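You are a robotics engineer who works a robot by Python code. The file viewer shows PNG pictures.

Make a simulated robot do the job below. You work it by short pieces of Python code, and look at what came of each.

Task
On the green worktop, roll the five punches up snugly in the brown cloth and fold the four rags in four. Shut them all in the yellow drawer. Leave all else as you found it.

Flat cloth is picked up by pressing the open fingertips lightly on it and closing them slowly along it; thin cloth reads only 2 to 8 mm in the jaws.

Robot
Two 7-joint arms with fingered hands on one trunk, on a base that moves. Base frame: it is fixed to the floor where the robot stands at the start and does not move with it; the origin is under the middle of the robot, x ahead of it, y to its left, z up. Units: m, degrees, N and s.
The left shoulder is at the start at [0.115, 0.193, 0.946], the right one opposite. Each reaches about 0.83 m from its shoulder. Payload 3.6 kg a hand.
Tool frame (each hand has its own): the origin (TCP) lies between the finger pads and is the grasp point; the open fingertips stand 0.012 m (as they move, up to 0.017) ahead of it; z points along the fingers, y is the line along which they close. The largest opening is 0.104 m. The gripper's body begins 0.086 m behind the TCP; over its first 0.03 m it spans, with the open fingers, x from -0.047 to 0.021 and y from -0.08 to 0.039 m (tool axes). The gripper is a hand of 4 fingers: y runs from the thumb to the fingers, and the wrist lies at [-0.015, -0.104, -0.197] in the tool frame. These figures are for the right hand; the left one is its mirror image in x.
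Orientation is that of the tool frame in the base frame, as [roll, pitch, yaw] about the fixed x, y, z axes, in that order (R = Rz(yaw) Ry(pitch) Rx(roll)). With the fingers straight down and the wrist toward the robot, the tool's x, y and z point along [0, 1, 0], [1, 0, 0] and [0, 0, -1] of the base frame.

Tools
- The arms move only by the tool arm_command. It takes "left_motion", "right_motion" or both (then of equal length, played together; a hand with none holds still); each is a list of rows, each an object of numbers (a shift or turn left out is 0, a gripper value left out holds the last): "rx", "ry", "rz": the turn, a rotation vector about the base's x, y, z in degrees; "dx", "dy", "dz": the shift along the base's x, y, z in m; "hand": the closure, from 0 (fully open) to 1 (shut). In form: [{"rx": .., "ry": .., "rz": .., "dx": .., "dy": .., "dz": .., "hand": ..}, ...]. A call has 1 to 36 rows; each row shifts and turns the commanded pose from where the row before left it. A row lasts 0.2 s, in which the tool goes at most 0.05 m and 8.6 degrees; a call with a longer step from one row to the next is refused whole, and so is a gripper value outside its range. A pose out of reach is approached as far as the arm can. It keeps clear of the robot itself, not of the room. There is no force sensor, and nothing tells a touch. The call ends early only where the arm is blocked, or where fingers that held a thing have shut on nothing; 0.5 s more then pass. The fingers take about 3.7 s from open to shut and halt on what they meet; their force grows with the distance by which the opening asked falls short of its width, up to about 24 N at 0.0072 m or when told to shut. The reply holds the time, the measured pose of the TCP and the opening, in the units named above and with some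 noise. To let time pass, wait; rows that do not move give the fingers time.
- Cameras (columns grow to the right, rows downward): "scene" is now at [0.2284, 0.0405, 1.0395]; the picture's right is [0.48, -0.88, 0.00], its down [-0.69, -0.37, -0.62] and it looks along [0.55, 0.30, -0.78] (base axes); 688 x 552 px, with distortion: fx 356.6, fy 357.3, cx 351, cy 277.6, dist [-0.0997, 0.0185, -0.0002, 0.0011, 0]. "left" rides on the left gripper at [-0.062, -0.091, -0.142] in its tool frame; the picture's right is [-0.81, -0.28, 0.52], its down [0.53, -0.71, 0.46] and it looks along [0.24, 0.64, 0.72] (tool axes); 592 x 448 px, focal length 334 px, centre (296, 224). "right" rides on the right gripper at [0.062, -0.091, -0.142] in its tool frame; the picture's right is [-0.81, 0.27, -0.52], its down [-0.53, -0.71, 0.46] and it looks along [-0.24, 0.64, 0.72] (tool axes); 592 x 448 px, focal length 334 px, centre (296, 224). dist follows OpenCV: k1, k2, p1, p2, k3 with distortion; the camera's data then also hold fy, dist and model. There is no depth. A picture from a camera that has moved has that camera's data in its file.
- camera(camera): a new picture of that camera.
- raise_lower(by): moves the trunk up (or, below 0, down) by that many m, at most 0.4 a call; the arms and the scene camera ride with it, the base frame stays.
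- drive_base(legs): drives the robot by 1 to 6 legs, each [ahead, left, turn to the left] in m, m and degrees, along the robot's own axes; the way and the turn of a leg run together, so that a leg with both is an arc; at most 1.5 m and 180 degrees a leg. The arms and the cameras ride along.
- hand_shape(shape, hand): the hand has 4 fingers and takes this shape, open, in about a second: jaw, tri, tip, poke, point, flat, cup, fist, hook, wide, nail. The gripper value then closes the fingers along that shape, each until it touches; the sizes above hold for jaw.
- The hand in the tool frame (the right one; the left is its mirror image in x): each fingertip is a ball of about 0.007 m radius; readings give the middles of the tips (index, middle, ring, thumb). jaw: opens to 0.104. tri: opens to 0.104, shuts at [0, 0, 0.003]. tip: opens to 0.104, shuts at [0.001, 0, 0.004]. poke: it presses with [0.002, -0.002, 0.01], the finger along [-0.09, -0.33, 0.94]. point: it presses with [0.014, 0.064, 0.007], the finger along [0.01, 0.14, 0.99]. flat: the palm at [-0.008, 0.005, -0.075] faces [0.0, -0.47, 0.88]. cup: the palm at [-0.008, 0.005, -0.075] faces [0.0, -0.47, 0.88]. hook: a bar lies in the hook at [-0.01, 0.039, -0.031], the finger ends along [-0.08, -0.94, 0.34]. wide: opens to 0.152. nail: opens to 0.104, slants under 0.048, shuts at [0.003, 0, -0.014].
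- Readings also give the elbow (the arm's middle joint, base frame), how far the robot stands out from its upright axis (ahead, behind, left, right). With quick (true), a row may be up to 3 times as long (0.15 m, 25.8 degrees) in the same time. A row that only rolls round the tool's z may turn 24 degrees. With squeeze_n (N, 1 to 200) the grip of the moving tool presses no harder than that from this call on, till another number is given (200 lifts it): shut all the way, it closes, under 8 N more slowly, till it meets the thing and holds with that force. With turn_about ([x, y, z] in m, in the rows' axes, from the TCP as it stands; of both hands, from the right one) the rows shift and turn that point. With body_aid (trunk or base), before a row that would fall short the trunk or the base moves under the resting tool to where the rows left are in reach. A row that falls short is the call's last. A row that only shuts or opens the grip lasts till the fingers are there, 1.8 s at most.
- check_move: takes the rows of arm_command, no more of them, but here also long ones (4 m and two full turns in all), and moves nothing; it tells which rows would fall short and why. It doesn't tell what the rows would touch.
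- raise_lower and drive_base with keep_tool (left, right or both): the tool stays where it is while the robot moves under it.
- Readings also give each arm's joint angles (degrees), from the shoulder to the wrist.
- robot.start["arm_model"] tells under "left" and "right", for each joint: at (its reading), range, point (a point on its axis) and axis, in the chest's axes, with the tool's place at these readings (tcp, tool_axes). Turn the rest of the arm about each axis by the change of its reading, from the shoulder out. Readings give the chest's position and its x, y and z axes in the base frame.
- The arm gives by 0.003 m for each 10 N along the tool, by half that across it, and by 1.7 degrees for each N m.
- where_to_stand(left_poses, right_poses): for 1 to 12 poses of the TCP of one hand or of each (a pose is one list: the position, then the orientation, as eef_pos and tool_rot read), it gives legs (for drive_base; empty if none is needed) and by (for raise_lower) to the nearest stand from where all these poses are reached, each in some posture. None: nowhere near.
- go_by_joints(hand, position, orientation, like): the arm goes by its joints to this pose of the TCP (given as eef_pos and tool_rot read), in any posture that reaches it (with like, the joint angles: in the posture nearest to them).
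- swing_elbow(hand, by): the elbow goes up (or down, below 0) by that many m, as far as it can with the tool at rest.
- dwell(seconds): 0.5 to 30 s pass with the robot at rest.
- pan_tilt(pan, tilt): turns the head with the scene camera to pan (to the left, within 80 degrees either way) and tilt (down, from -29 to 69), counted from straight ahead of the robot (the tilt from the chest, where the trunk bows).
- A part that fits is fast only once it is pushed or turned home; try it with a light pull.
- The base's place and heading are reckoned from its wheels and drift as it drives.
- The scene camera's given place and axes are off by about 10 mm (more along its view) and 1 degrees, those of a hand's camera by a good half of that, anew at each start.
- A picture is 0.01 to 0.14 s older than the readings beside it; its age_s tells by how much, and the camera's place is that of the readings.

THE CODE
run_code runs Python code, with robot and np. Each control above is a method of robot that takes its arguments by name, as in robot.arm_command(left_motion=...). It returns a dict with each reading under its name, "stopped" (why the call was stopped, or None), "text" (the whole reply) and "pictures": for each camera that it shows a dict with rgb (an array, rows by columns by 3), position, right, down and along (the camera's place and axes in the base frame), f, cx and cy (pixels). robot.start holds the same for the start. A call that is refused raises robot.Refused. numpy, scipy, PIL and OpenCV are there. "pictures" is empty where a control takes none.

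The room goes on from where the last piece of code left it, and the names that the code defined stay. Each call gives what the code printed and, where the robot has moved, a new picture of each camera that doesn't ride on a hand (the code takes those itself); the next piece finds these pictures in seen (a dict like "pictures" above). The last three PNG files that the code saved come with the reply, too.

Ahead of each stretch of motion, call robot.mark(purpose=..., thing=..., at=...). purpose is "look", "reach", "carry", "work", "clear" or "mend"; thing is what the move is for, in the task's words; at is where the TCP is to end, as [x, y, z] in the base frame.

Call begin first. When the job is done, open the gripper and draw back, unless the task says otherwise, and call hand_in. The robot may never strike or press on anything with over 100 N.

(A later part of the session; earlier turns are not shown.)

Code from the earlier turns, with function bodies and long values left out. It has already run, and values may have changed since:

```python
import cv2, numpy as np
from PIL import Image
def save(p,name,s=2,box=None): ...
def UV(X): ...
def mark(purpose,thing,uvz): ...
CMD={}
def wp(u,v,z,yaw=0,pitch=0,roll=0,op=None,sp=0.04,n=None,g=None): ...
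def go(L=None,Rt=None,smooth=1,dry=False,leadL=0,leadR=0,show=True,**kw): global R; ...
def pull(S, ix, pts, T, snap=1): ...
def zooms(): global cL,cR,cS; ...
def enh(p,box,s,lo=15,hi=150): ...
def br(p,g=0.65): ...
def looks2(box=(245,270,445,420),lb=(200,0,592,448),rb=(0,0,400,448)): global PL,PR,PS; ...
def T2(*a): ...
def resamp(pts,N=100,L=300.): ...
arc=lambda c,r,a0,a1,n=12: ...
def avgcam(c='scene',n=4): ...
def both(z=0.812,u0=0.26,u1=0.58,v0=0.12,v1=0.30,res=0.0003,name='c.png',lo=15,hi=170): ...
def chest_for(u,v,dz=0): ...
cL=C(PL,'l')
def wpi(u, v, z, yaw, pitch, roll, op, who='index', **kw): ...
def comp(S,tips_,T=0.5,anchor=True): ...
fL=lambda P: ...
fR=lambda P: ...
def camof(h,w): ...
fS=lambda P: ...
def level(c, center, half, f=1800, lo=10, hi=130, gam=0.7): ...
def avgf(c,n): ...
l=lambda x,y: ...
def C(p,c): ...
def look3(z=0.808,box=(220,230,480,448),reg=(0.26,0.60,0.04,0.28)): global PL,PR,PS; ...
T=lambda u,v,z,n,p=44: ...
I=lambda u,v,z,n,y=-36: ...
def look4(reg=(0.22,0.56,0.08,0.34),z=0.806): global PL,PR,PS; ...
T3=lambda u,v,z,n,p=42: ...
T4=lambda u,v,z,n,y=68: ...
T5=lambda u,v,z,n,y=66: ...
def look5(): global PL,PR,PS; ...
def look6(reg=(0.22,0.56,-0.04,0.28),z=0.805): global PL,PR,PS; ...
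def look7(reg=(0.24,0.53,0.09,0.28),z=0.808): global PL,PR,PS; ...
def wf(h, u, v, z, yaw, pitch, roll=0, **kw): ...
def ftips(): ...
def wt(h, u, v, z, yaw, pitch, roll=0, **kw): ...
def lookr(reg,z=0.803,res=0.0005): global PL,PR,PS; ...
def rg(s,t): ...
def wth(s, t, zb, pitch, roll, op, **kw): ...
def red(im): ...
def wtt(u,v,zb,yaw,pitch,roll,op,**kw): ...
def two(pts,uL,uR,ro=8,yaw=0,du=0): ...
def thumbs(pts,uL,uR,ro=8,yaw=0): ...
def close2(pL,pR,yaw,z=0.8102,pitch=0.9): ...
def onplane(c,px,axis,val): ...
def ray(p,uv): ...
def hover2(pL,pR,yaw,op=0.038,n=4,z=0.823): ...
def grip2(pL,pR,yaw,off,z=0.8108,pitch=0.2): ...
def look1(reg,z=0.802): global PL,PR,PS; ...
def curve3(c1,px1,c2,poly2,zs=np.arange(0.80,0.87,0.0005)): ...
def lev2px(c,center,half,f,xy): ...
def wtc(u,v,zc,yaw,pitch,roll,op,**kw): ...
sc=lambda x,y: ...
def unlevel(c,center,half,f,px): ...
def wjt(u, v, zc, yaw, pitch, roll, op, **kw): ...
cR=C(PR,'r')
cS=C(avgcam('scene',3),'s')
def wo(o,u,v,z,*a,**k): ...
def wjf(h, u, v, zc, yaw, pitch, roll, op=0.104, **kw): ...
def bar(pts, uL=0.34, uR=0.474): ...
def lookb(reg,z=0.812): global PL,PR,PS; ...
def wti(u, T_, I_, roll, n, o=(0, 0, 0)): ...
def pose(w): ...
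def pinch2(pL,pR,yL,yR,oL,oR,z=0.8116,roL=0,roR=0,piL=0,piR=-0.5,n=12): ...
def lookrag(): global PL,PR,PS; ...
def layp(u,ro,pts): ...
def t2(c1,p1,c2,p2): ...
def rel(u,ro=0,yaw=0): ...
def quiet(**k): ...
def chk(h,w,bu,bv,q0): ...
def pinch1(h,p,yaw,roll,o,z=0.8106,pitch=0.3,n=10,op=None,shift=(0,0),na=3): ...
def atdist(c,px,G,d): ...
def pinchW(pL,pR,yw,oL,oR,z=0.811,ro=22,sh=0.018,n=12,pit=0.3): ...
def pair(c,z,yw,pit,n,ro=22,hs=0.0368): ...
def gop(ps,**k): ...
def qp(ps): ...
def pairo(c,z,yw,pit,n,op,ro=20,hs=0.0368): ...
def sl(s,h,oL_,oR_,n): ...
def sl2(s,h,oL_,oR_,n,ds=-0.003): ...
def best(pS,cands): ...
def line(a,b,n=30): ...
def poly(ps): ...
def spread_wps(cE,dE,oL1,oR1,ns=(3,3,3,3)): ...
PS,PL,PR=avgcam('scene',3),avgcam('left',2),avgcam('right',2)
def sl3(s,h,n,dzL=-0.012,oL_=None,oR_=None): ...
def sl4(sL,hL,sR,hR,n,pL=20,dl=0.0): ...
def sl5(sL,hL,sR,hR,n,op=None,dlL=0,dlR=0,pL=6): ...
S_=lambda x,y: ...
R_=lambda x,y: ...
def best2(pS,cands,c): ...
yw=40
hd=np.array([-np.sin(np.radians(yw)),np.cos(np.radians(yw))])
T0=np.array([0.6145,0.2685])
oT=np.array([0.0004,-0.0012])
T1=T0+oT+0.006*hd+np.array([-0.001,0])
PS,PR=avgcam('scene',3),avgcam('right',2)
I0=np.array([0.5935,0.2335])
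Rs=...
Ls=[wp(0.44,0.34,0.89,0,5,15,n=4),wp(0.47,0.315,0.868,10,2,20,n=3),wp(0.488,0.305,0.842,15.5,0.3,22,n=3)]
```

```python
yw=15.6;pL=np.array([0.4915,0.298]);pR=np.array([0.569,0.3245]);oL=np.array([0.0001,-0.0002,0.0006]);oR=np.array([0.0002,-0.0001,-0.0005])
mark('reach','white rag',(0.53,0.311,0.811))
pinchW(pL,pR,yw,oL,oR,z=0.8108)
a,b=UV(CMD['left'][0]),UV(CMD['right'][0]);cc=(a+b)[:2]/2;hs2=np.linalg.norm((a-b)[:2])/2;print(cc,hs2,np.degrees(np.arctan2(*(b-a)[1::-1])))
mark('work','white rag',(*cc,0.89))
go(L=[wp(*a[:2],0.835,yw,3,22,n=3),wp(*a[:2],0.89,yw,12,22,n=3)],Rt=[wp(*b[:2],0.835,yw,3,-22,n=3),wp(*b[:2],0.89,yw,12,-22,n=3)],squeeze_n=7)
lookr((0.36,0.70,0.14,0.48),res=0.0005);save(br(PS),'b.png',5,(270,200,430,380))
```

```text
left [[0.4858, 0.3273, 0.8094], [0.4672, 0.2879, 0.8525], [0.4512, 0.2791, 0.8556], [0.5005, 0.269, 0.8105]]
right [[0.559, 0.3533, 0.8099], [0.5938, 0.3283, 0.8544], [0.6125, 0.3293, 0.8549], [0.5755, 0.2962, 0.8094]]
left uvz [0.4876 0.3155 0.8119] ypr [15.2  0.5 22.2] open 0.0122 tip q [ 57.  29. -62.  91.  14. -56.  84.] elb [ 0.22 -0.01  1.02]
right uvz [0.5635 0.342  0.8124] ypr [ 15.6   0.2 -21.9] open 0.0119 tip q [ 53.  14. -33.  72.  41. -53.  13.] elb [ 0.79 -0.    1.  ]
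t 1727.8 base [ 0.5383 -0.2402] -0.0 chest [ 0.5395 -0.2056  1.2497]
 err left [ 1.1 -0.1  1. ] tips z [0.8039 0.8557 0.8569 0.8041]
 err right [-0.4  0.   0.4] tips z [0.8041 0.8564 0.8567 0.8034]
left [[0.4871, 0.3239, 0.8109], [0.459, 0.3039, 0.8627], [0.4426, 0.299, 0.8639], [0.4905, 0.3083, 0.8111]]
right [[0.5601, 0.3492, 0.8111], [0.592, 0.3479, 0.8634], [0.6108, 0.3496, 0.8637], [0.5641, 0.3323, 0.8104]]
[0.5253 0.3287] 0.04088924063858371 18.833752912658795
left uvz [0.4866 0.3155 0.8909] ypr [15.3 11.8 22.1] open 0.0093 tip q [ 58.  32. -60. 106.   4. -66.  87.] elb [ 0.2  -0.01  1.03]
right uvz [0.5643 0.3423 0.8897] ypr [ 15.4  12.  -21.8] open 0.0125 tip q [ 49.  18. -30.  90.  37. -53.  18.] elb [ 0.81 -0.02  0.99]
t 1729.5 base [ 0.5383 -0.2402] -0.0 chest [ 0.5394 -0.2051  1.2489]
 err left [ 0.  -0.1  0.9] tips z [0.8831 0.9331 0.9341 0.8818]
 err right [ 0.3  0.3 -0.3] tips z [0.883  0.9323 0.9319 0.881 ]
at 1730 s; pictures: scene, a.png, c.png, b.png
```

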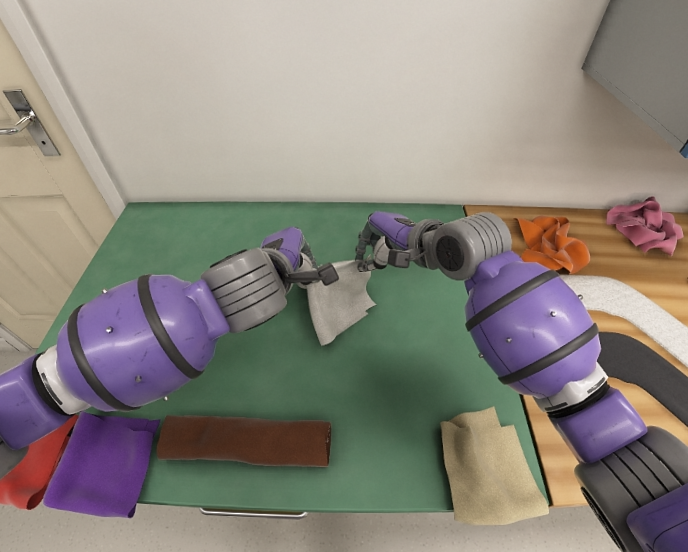

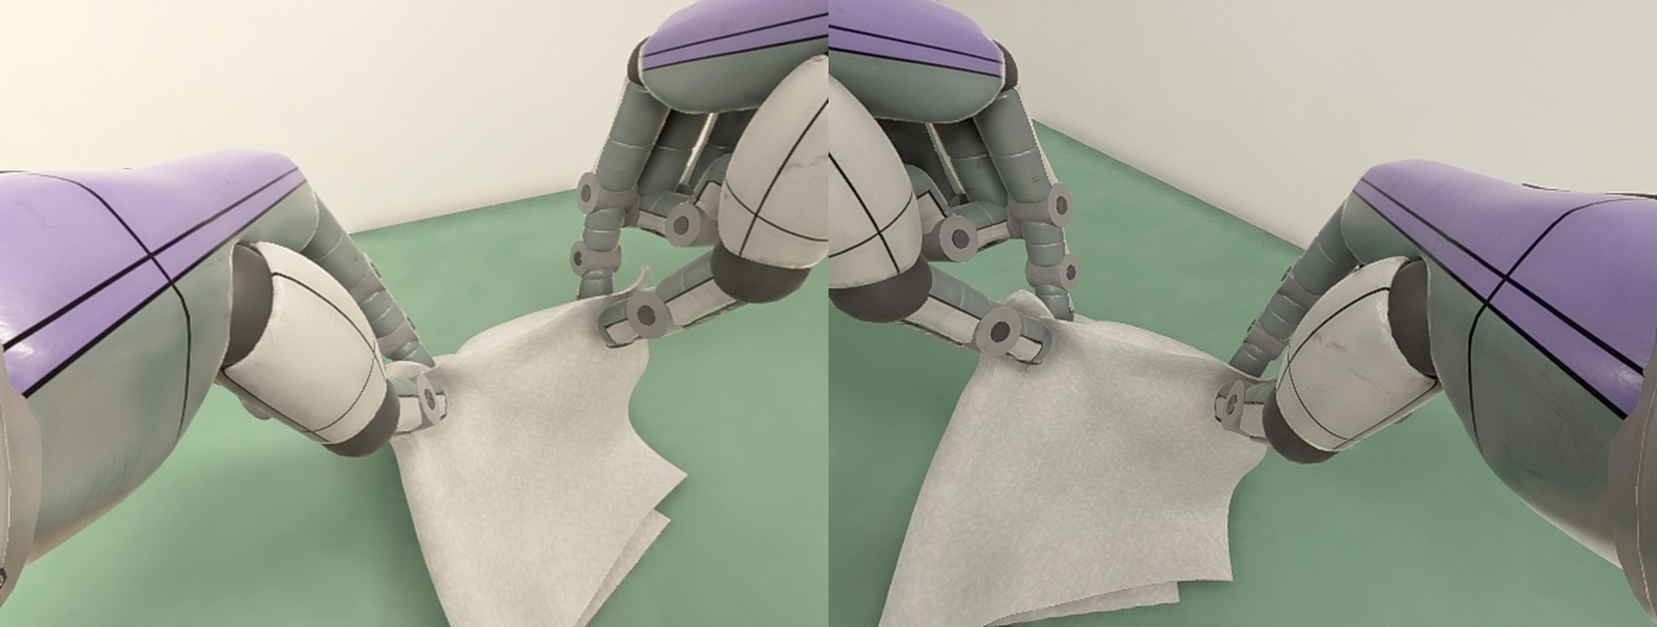

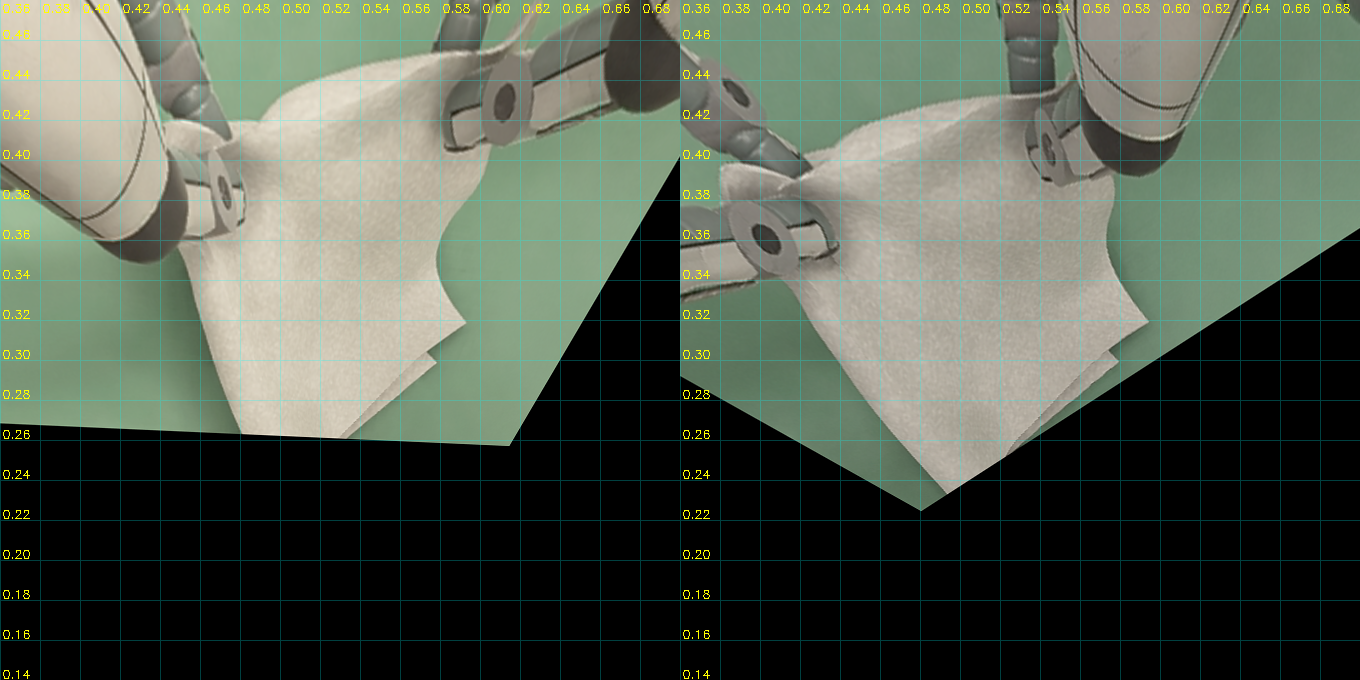

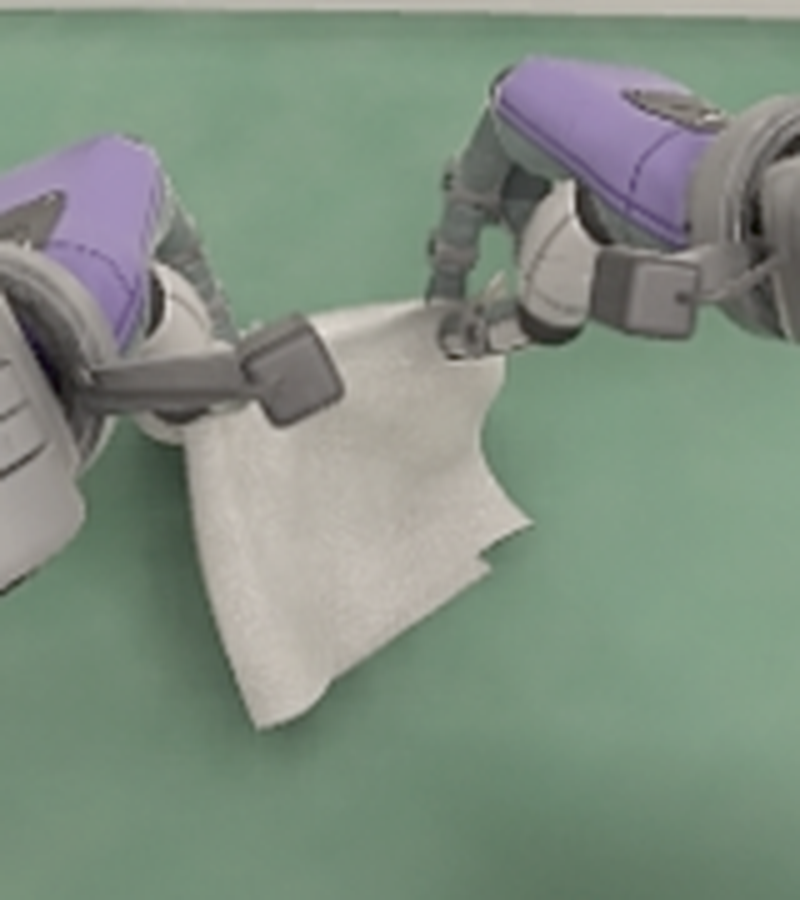

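```python
ps=[pair((0.518,0.326),0.925,13,20,3,ro=22,hs=0.0408),pair((0.50,0.318),0.942,5,28,2,ro=21,hs=0.0408),pair((0.485,0.308),0.944,0,33,2,ro=20,hs=0.0408)]
print(qp(ps))
mark('work','white rag',(0.485,0.308,0.944))
gop(ps,squeeze_n=9)
lookr((0.36,0.70,0.14,0.48),res=0.0005);save(br(PS),'c.png',5,(240,170,400,350))
```

```text
(True, 'rows 7 in reach\n')
left uvz [0.4447 0.3083 0.944 ] ypr [-0.5 32.8 19.7] open 0.0058 tip q [ 54.  48. -60. 115. -13. -43.  88.] elb [ 0.13 -0.05  1.06]
right uvz [0.5262 0.3085 0.9433] ypr [  0.3  32.8 -20. ] open 0.0087 tip q [ 32.   9. -32. 110. -12. -47.  42.] elb [ 0.76 -0.1   0.94]
t 1731.7 base [ 0.5383 -0.2402] -0.0 chest [ 0.5396 -0.2051  1.2496]
 err left [0.5 0.3 0. ] tips z [0.9393 0.9791 0.9804 0.932 ]
 err right [ 0.4  0.5 -0.7] tips z [0.9391 0.9791 0.978  0.9322]
at 1732 s; pictures: scene, a.png, b.png, c.png
```

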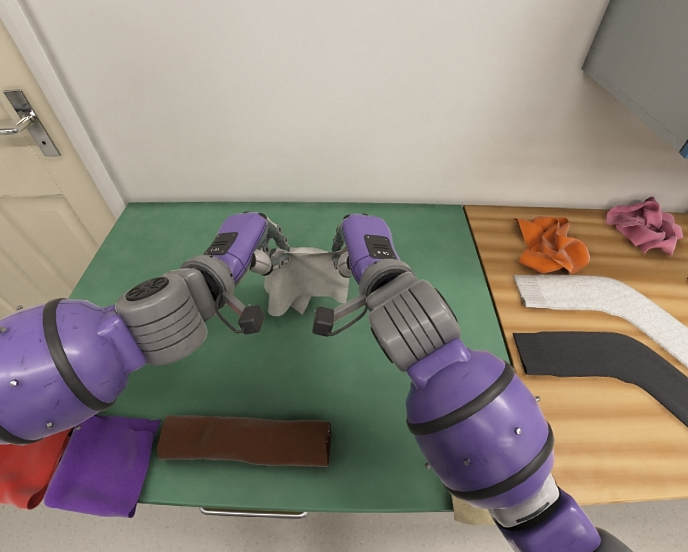

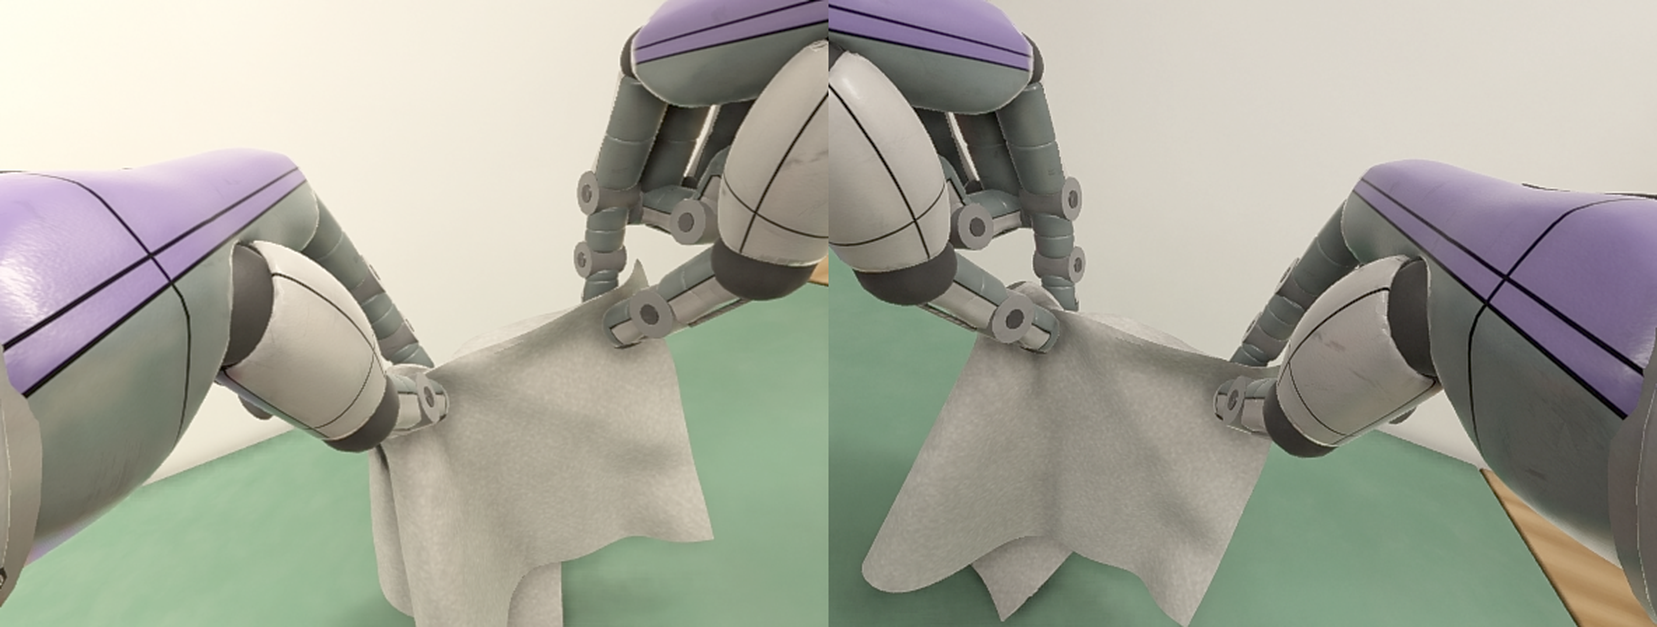

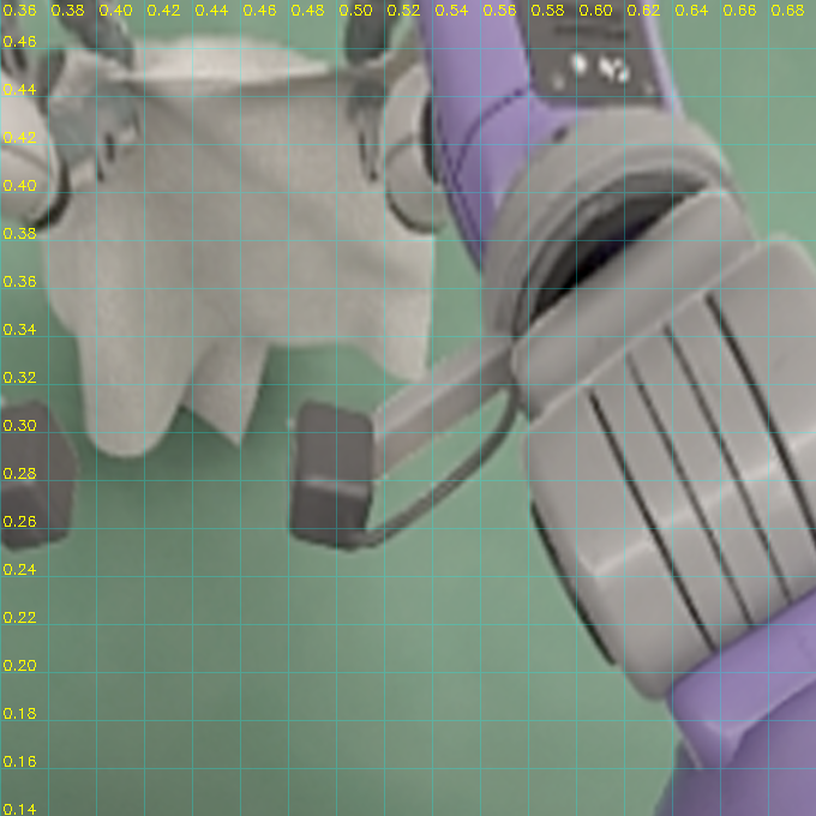

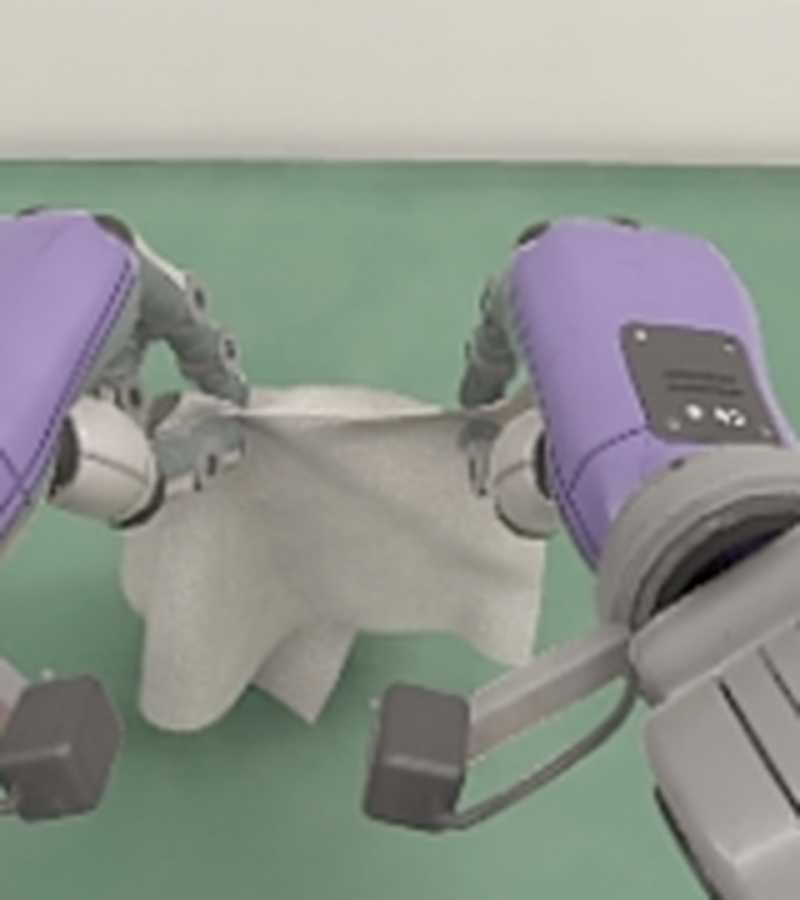

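```python
print('mid corner',t2(cS,(302.6,314.4),cR,(124.3,442.9)))
print('near corner',t2(cS,(240+528/5,170+662/5),cR,(256,447)),t2(cS,(240+528/5,170+662/5),cL,(509,386)))
print('crease corner',t2(cS,(240+175/5,170+730/5),cR,(33,420)))
ftips()
save(br(PL),'a.png',3,(230,150,592,448));save(br(PR),'b.png',3,(0,150,362,448))
```

```text
mid corner (array([0.459, 0.301, 0.794]), 0.0)
near corner (array([0.538, 0.296, 0.838]), 0.0024) (array([0.537, 0.298, 0.834]), 0.0031)
crease corner (array([0.417, 0.274, 0.826]), 0.0006)
left [[0.4471, 0.3168, 0.9463], [0.4159, 0.2776, 0.9861], [0.3989, 0.2764, 0.9874], [0.4458, 0.3032, 0.939]]
right [[0.5231, 0.3169, 0.9461], [0.5536, 0.279, 0.9861], [0.5722, 0.2757, 0.985], [0.5249, 0.3042, 0.9392]]
at 1732 s; pictures: a.png, b.png
```

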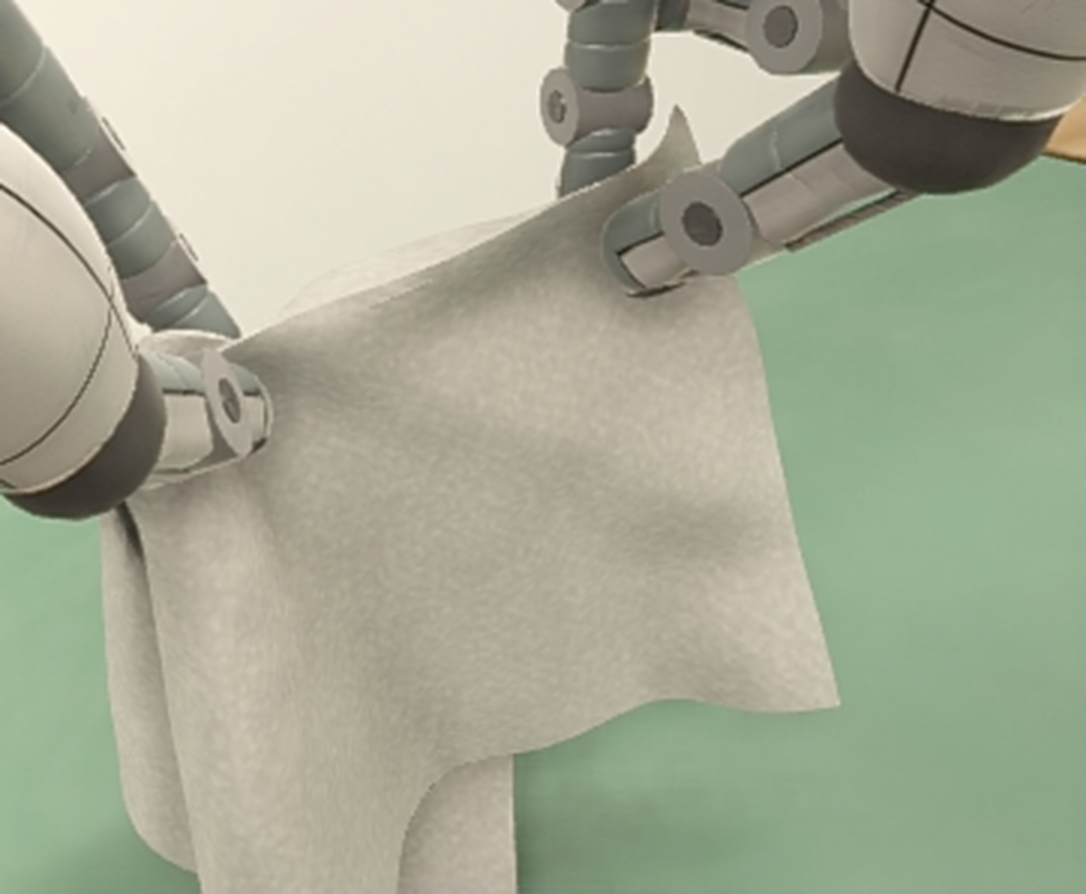

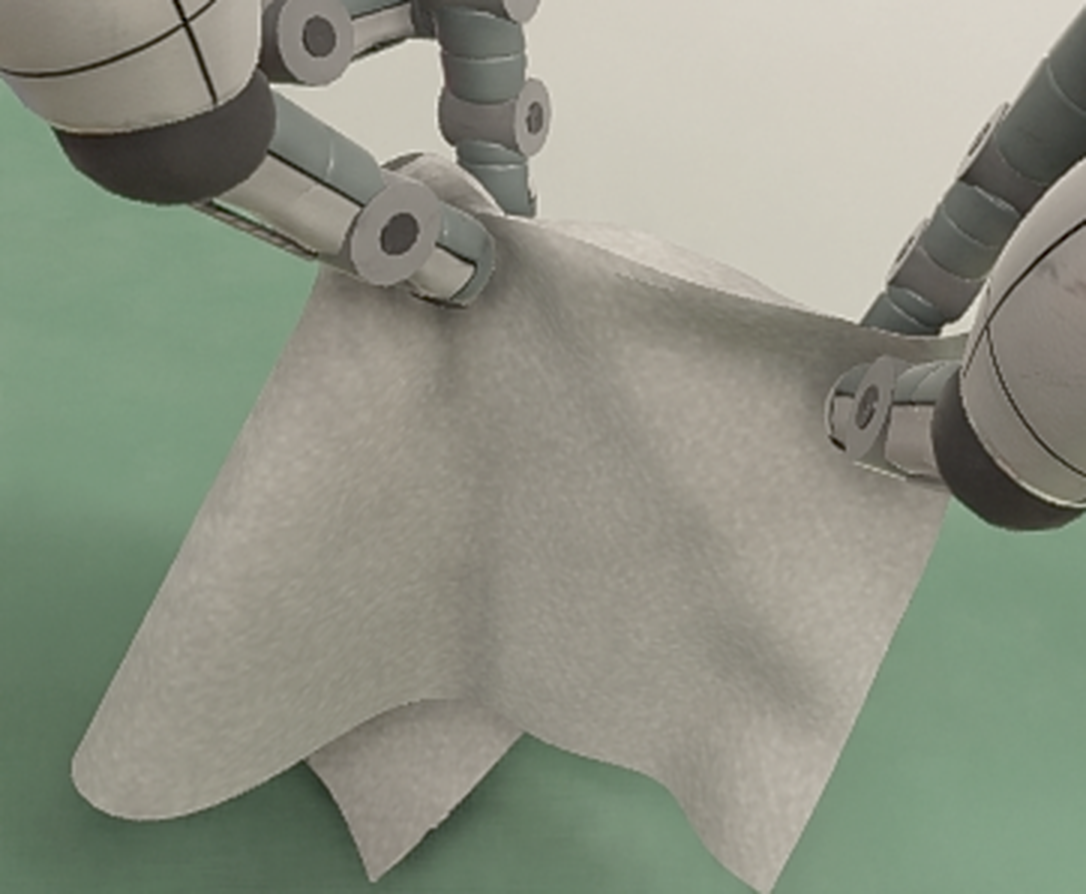

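```python
mark('mend','white rag',(0.57,0.29,1.11))
try: go(L=[wp(0.443,0.308,0.946,0,33,20,op=0.026,n=5)],smooth=0,show=False)
except RuntimeError as e: print(e)
Ls=[wp(0.42,0.295,0.965,-6,30,22,op=0.032,n=2),wp(0.40,0.29,0.985,-24,15,32,op=0.032,n=8)]
Rs=[wp(0.54,0.305,0.985,10,32,-18,n=2),wp(0.575,0.29,1.11,50,30,-5,n=8)]
print(quiet(L=Ls,Rt=Rs))
go(L=Ls,Rt=Rs)
PS,PL=avgcam('scene',2),avgcam('left',1)
PS,PL,PR=avgcam('scene',3),avgcam('left',2),avgcam('right',1);zooms()
save(br(PS),'a.png',3,(230,100,500,380));save(br(PL),'b.png',2);save(br(PR),'c.png',1.2)
```

```text
(True, 'rows 10 in reach\n')
left uvz [0.4006 0.2899 0.9849] ypr [-24.   14.9  32.2] open 0.0313 tip q [ 130.   52. -143.  100.   42.   14.   84.] elb [0.11 0.02 1.29]
right uvz [0.5751 0.2907 1.11  ] ypr [50.1 30.2 -5.1] open 0.0087 tip q [ 69.  42. -39. 113.  71. -51.   1.] elb [0.93 0.01 1.1 ]
t 1737.2 base [ 0.5382 -0.2403] 0.1 chest [ 0.5392 -0.2057  1.2505]
 err left [ 0.6 -0.1 -0.1] tips z [0.981  1.0117 1.009  0.9699]
 err right [0.1 0.7 0. ] tips z [1.1048 1.1516 1.1548 1.0994]
at 1742 s; pictures: scene, a.png, b.png, c.png
```

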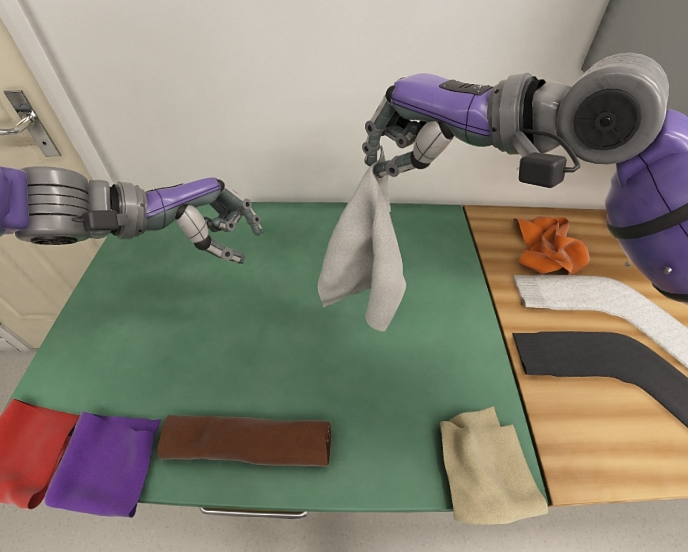

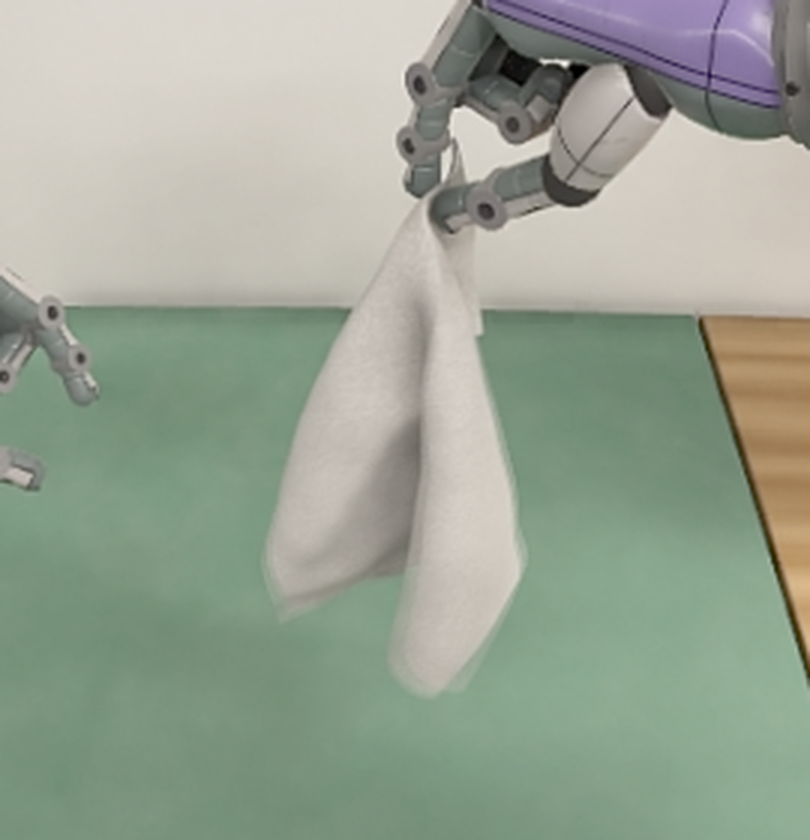

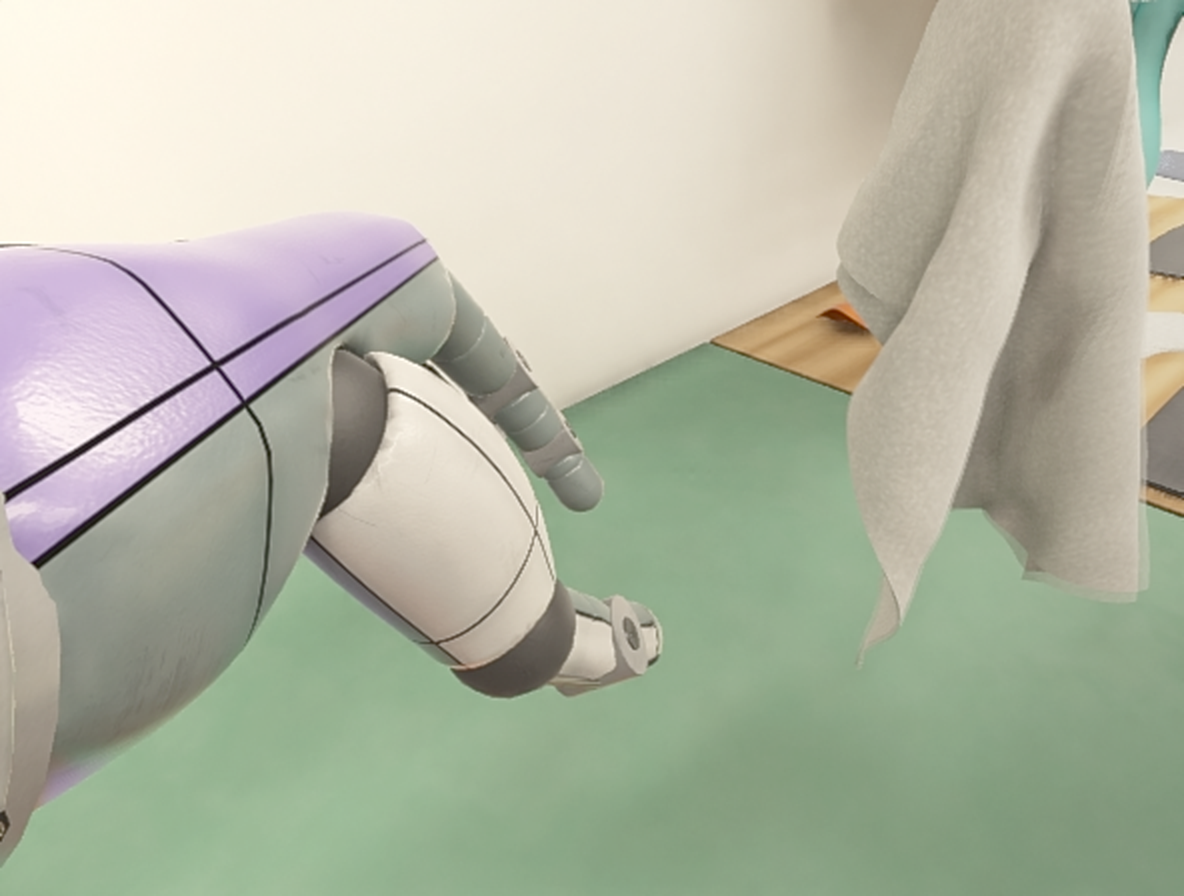

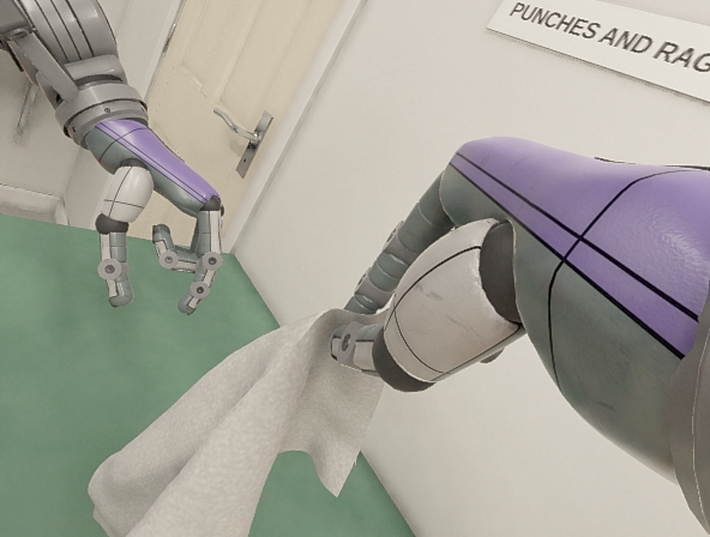

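```python
PS,PL,PR=avgcam('scene',3),avgcam('left',2),avgcam('right',2);zooms()
save(br(PS),'a.png',6,(295,190,435,345));save(br(PL),'b.png',4,(380,90,592,350));save(br(PR),'c.png',2)
```

```text
at 1742 s; pictures: a.png, b.png, c.png
```

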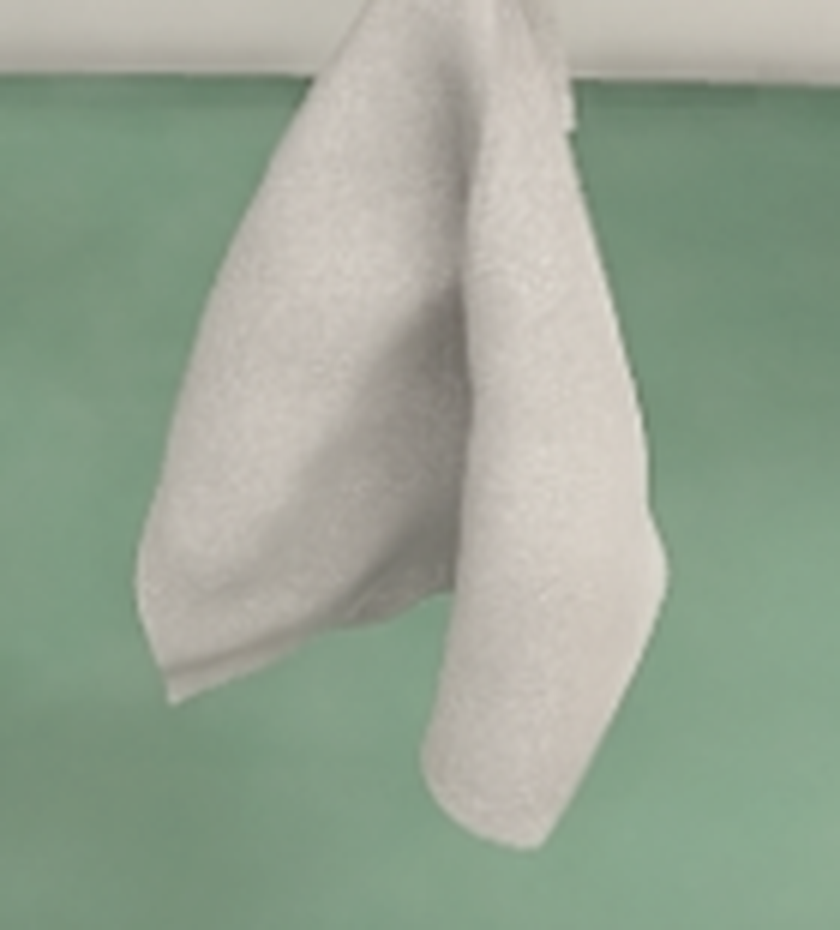

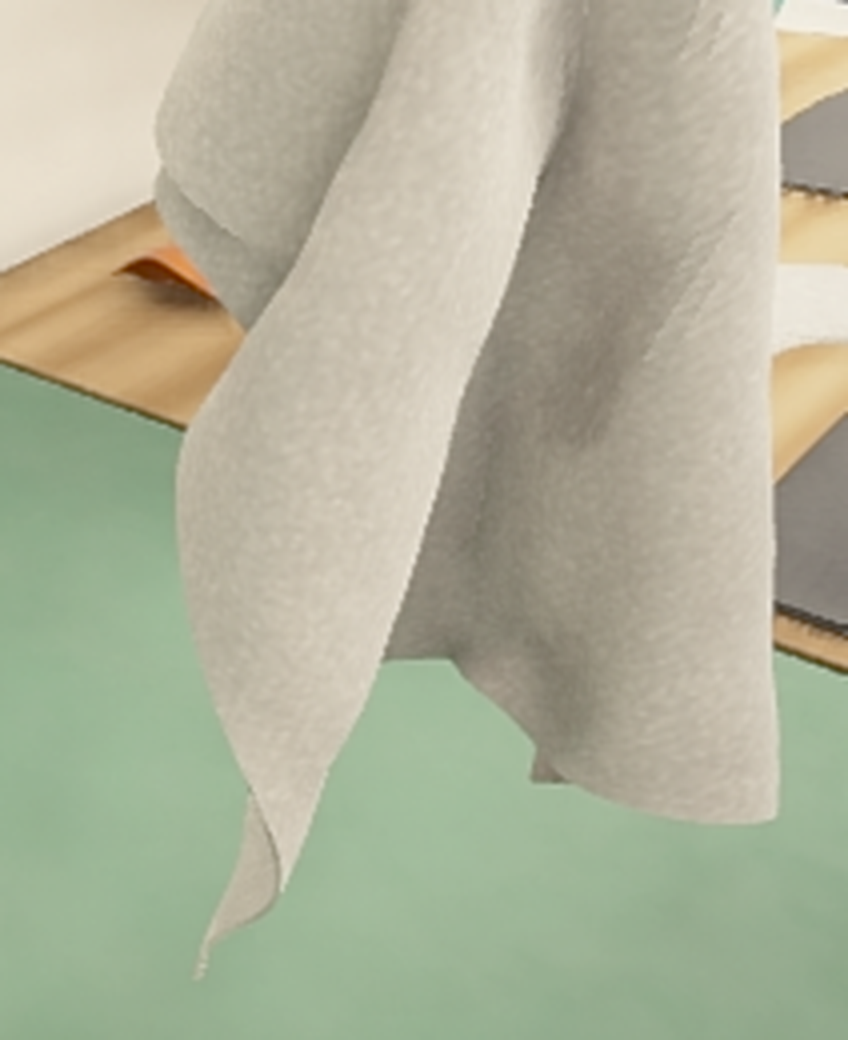

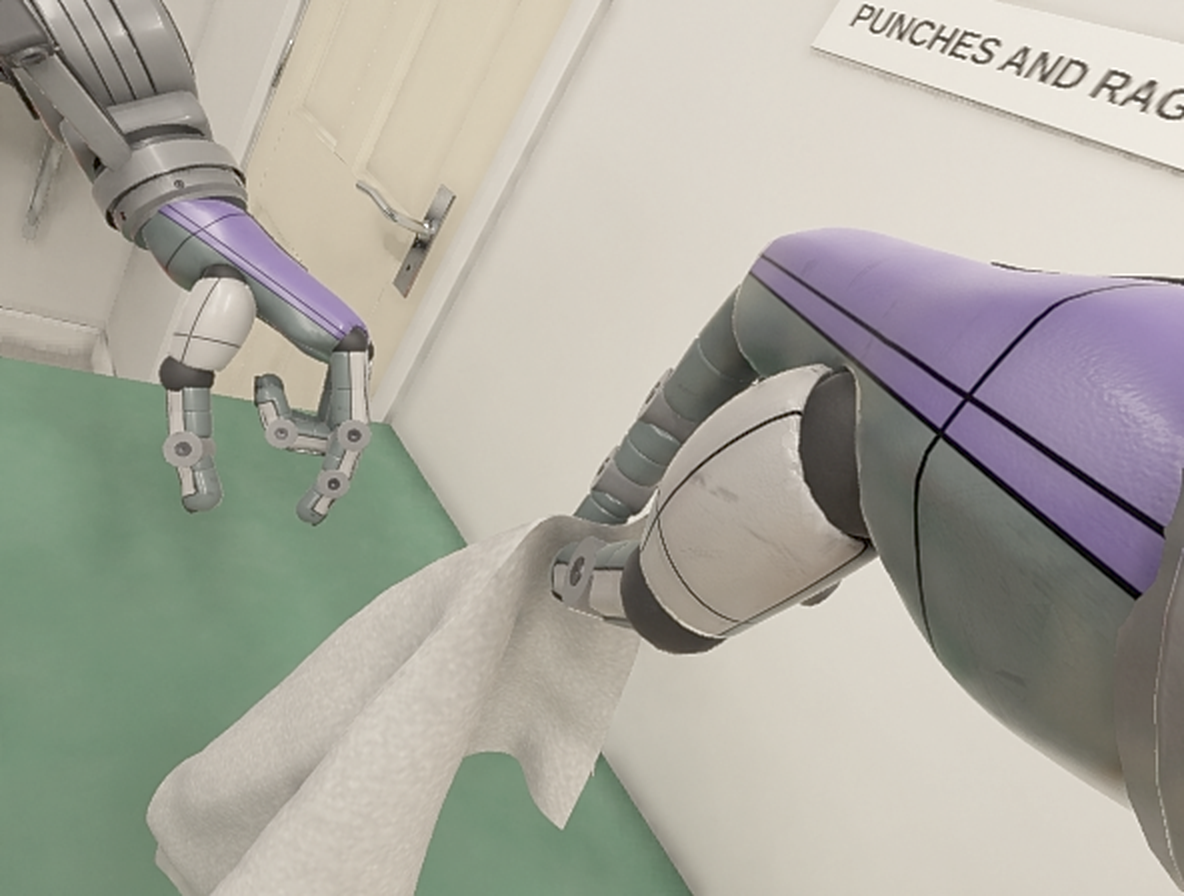

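```python
S_=lambda x,y:(295+x/6,190+y/6);L_=lambda x,y:(380+x/4,90+y/4)
print('corner',t2(cS,S_(172,705),cL,L_(200,980)))
print('other corner?',t2(cS,S_(540,848),cL,L_(775,820)),t2(cS,S_(668,570),cL,L_(532,780)))
side=poly([L_(*p) for p in [(200,980),(208,940),(240,922),(270,905),(280,870),(270,825),(245,780),(210,690),(185,590),(178,480),(190,430)]])
bot=poly([L_(*p) for p in [(200,980),(205,935),(230,880),(245,830),(250,790),(300,720),(385,660),(450,658),(500,700),(540,750)]])
for p in [(168,685),(162,665),(150,630),(138,590),(145,525),(165,470)]: print('side',p,best2(S_(*p),side,cL))
for p in [(210,688),(250,670),(290,648),(335,628),(400,610),(450,590)]: print('bot',p,best2(S_(*p),bot,cL))
print([ (k,v['rgb'].shape) for k,v in robot.start['pictures'].items()])
Image.fromarray(np.hstack([robot.start['pictures'][k]['rgb'][:448] for k in robot.start['pictures']])).save('a.png')
```

```text
corner (array([0.504, 0.261, 0.872]), 0.0008)
other corner? (array([0.595, 0.201, 0.9  ]), 0.0022) (array([0.62 , 0.262, 0.888]), 0.0578)
side (168, 685) (0.0001, array([0.503, 0.261, 0.88 ]), array([431.1, 329.5]))
side (162, 665) (0.0, array([0.503, 0.255, 0.897]), array([441.6, 319.6]))
side (150, 630) (0.0001, array([0.501, 0.251, 0.917]), array([449.6, 305.6]))
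side (138, 590) (0.0, array([0.498, 0.255, 0.928]), array([446. , 293.5]))
side (145, 525) (0.0002, array([0.5  , 0.265, 0.94 ]), array([436.1, 271.8]))
side (165, 470) (0.0003, array([0.505, 0.274, 0.949]), array([430.1, 253. ]))
bot (210, 688) (0.0001, array([0.513, 0.267, 0.873]), array([431.1, 324.9]))
bot (250, 670) (0.0001, array([0.524, 0.269, 0.877]), array([436.4, 312.4]))
bot (290, 648) (0.0001, array([0.534, 0.272, 0.883]), array([440.7, 299.2]))
bot (335, 628) (0.0, array([0.546, 0.278, 0.884]), array([442.5, 287.8]))
bot (400, 610) (0.0001, array([0.563, 0.279, 0.891]), array([453.3, 272.4]))
bot (450, 590) (0.0016, array([0.575, 0.269, 0.911]), array([476.2, 255. ]))
[('scene', (552, 688, 3)), ('right', (448, 592, 3)), ('left', (448, 592, 3))]
at 1742 s; pictures: a.png
```

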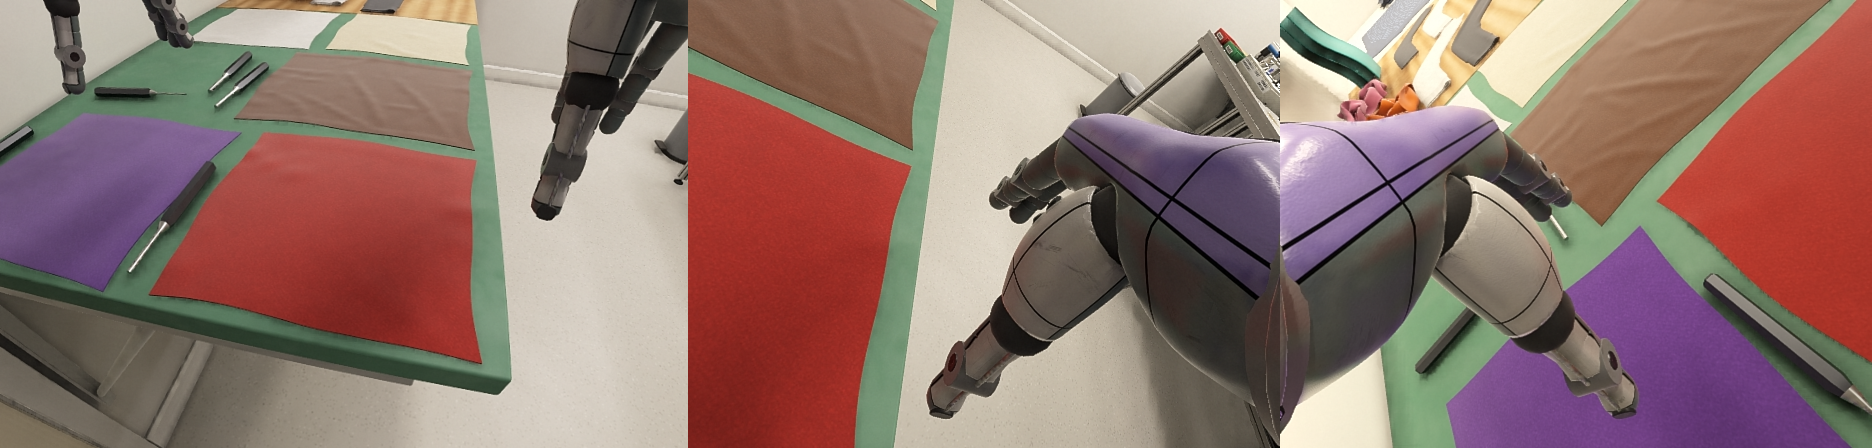

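```python
Ls=[wp(0.478,0.251,0.902,15,10,55,op=0.032)]
print(quiet(L=Ls+[wp(0.515,0.262,0.893,15,10,55,n=4)]))
mark('reach','white rag corner',(0.515,0.262,0.893))
go(L=Ls);ftips()
PS,PL=avgcam('scene',3),avgcam('left',2);zooms()
save(br(PS),'a.png',6,(260,220,420,345));save(br(PL),'b.png',2)
```

```text
(True, 'rows 10 in reach\n')
left uvz [0.478  0.2507 0.9026] ypr [14.8 10.2 55. ] open 0.0313 tip q [ 31.  43. -42. 113.  -0. -26. 101.] elb [ 0.15 -0.12  1.01]
right uvz [0.5751 0.2906 1.1099] ypr [50.  30.2 -5.2] open 0.0087 tip q [ 69.  42. -38. 113.  71. -51.   2.] elb [0.93 0.01 1.1 ]
t 1743.6 base [ 0.5382 -0.2403] 0.1 chest [ 0.5394 -0.2051  1.2489]
 err left [ 0.  -0.3  0.6] tips z [0.8978 0.9154 0.906  0.8902]
left [[0.475, 0.2738, 0.9048], [0.4379, 0.2337, 0.9224], [0.4225, 0.2269, 0.913], [0.486, 0.2289, 0.8972]]
right [[0.5667, 0.2945, 1.1117], [0.6068, 0.2811, 1.1585], [0.6226, 0.291, 1.1616], [0.5775, 0.2861, 1.1063]]
at 1745 s; pictures: scene, a.png, b.png
```

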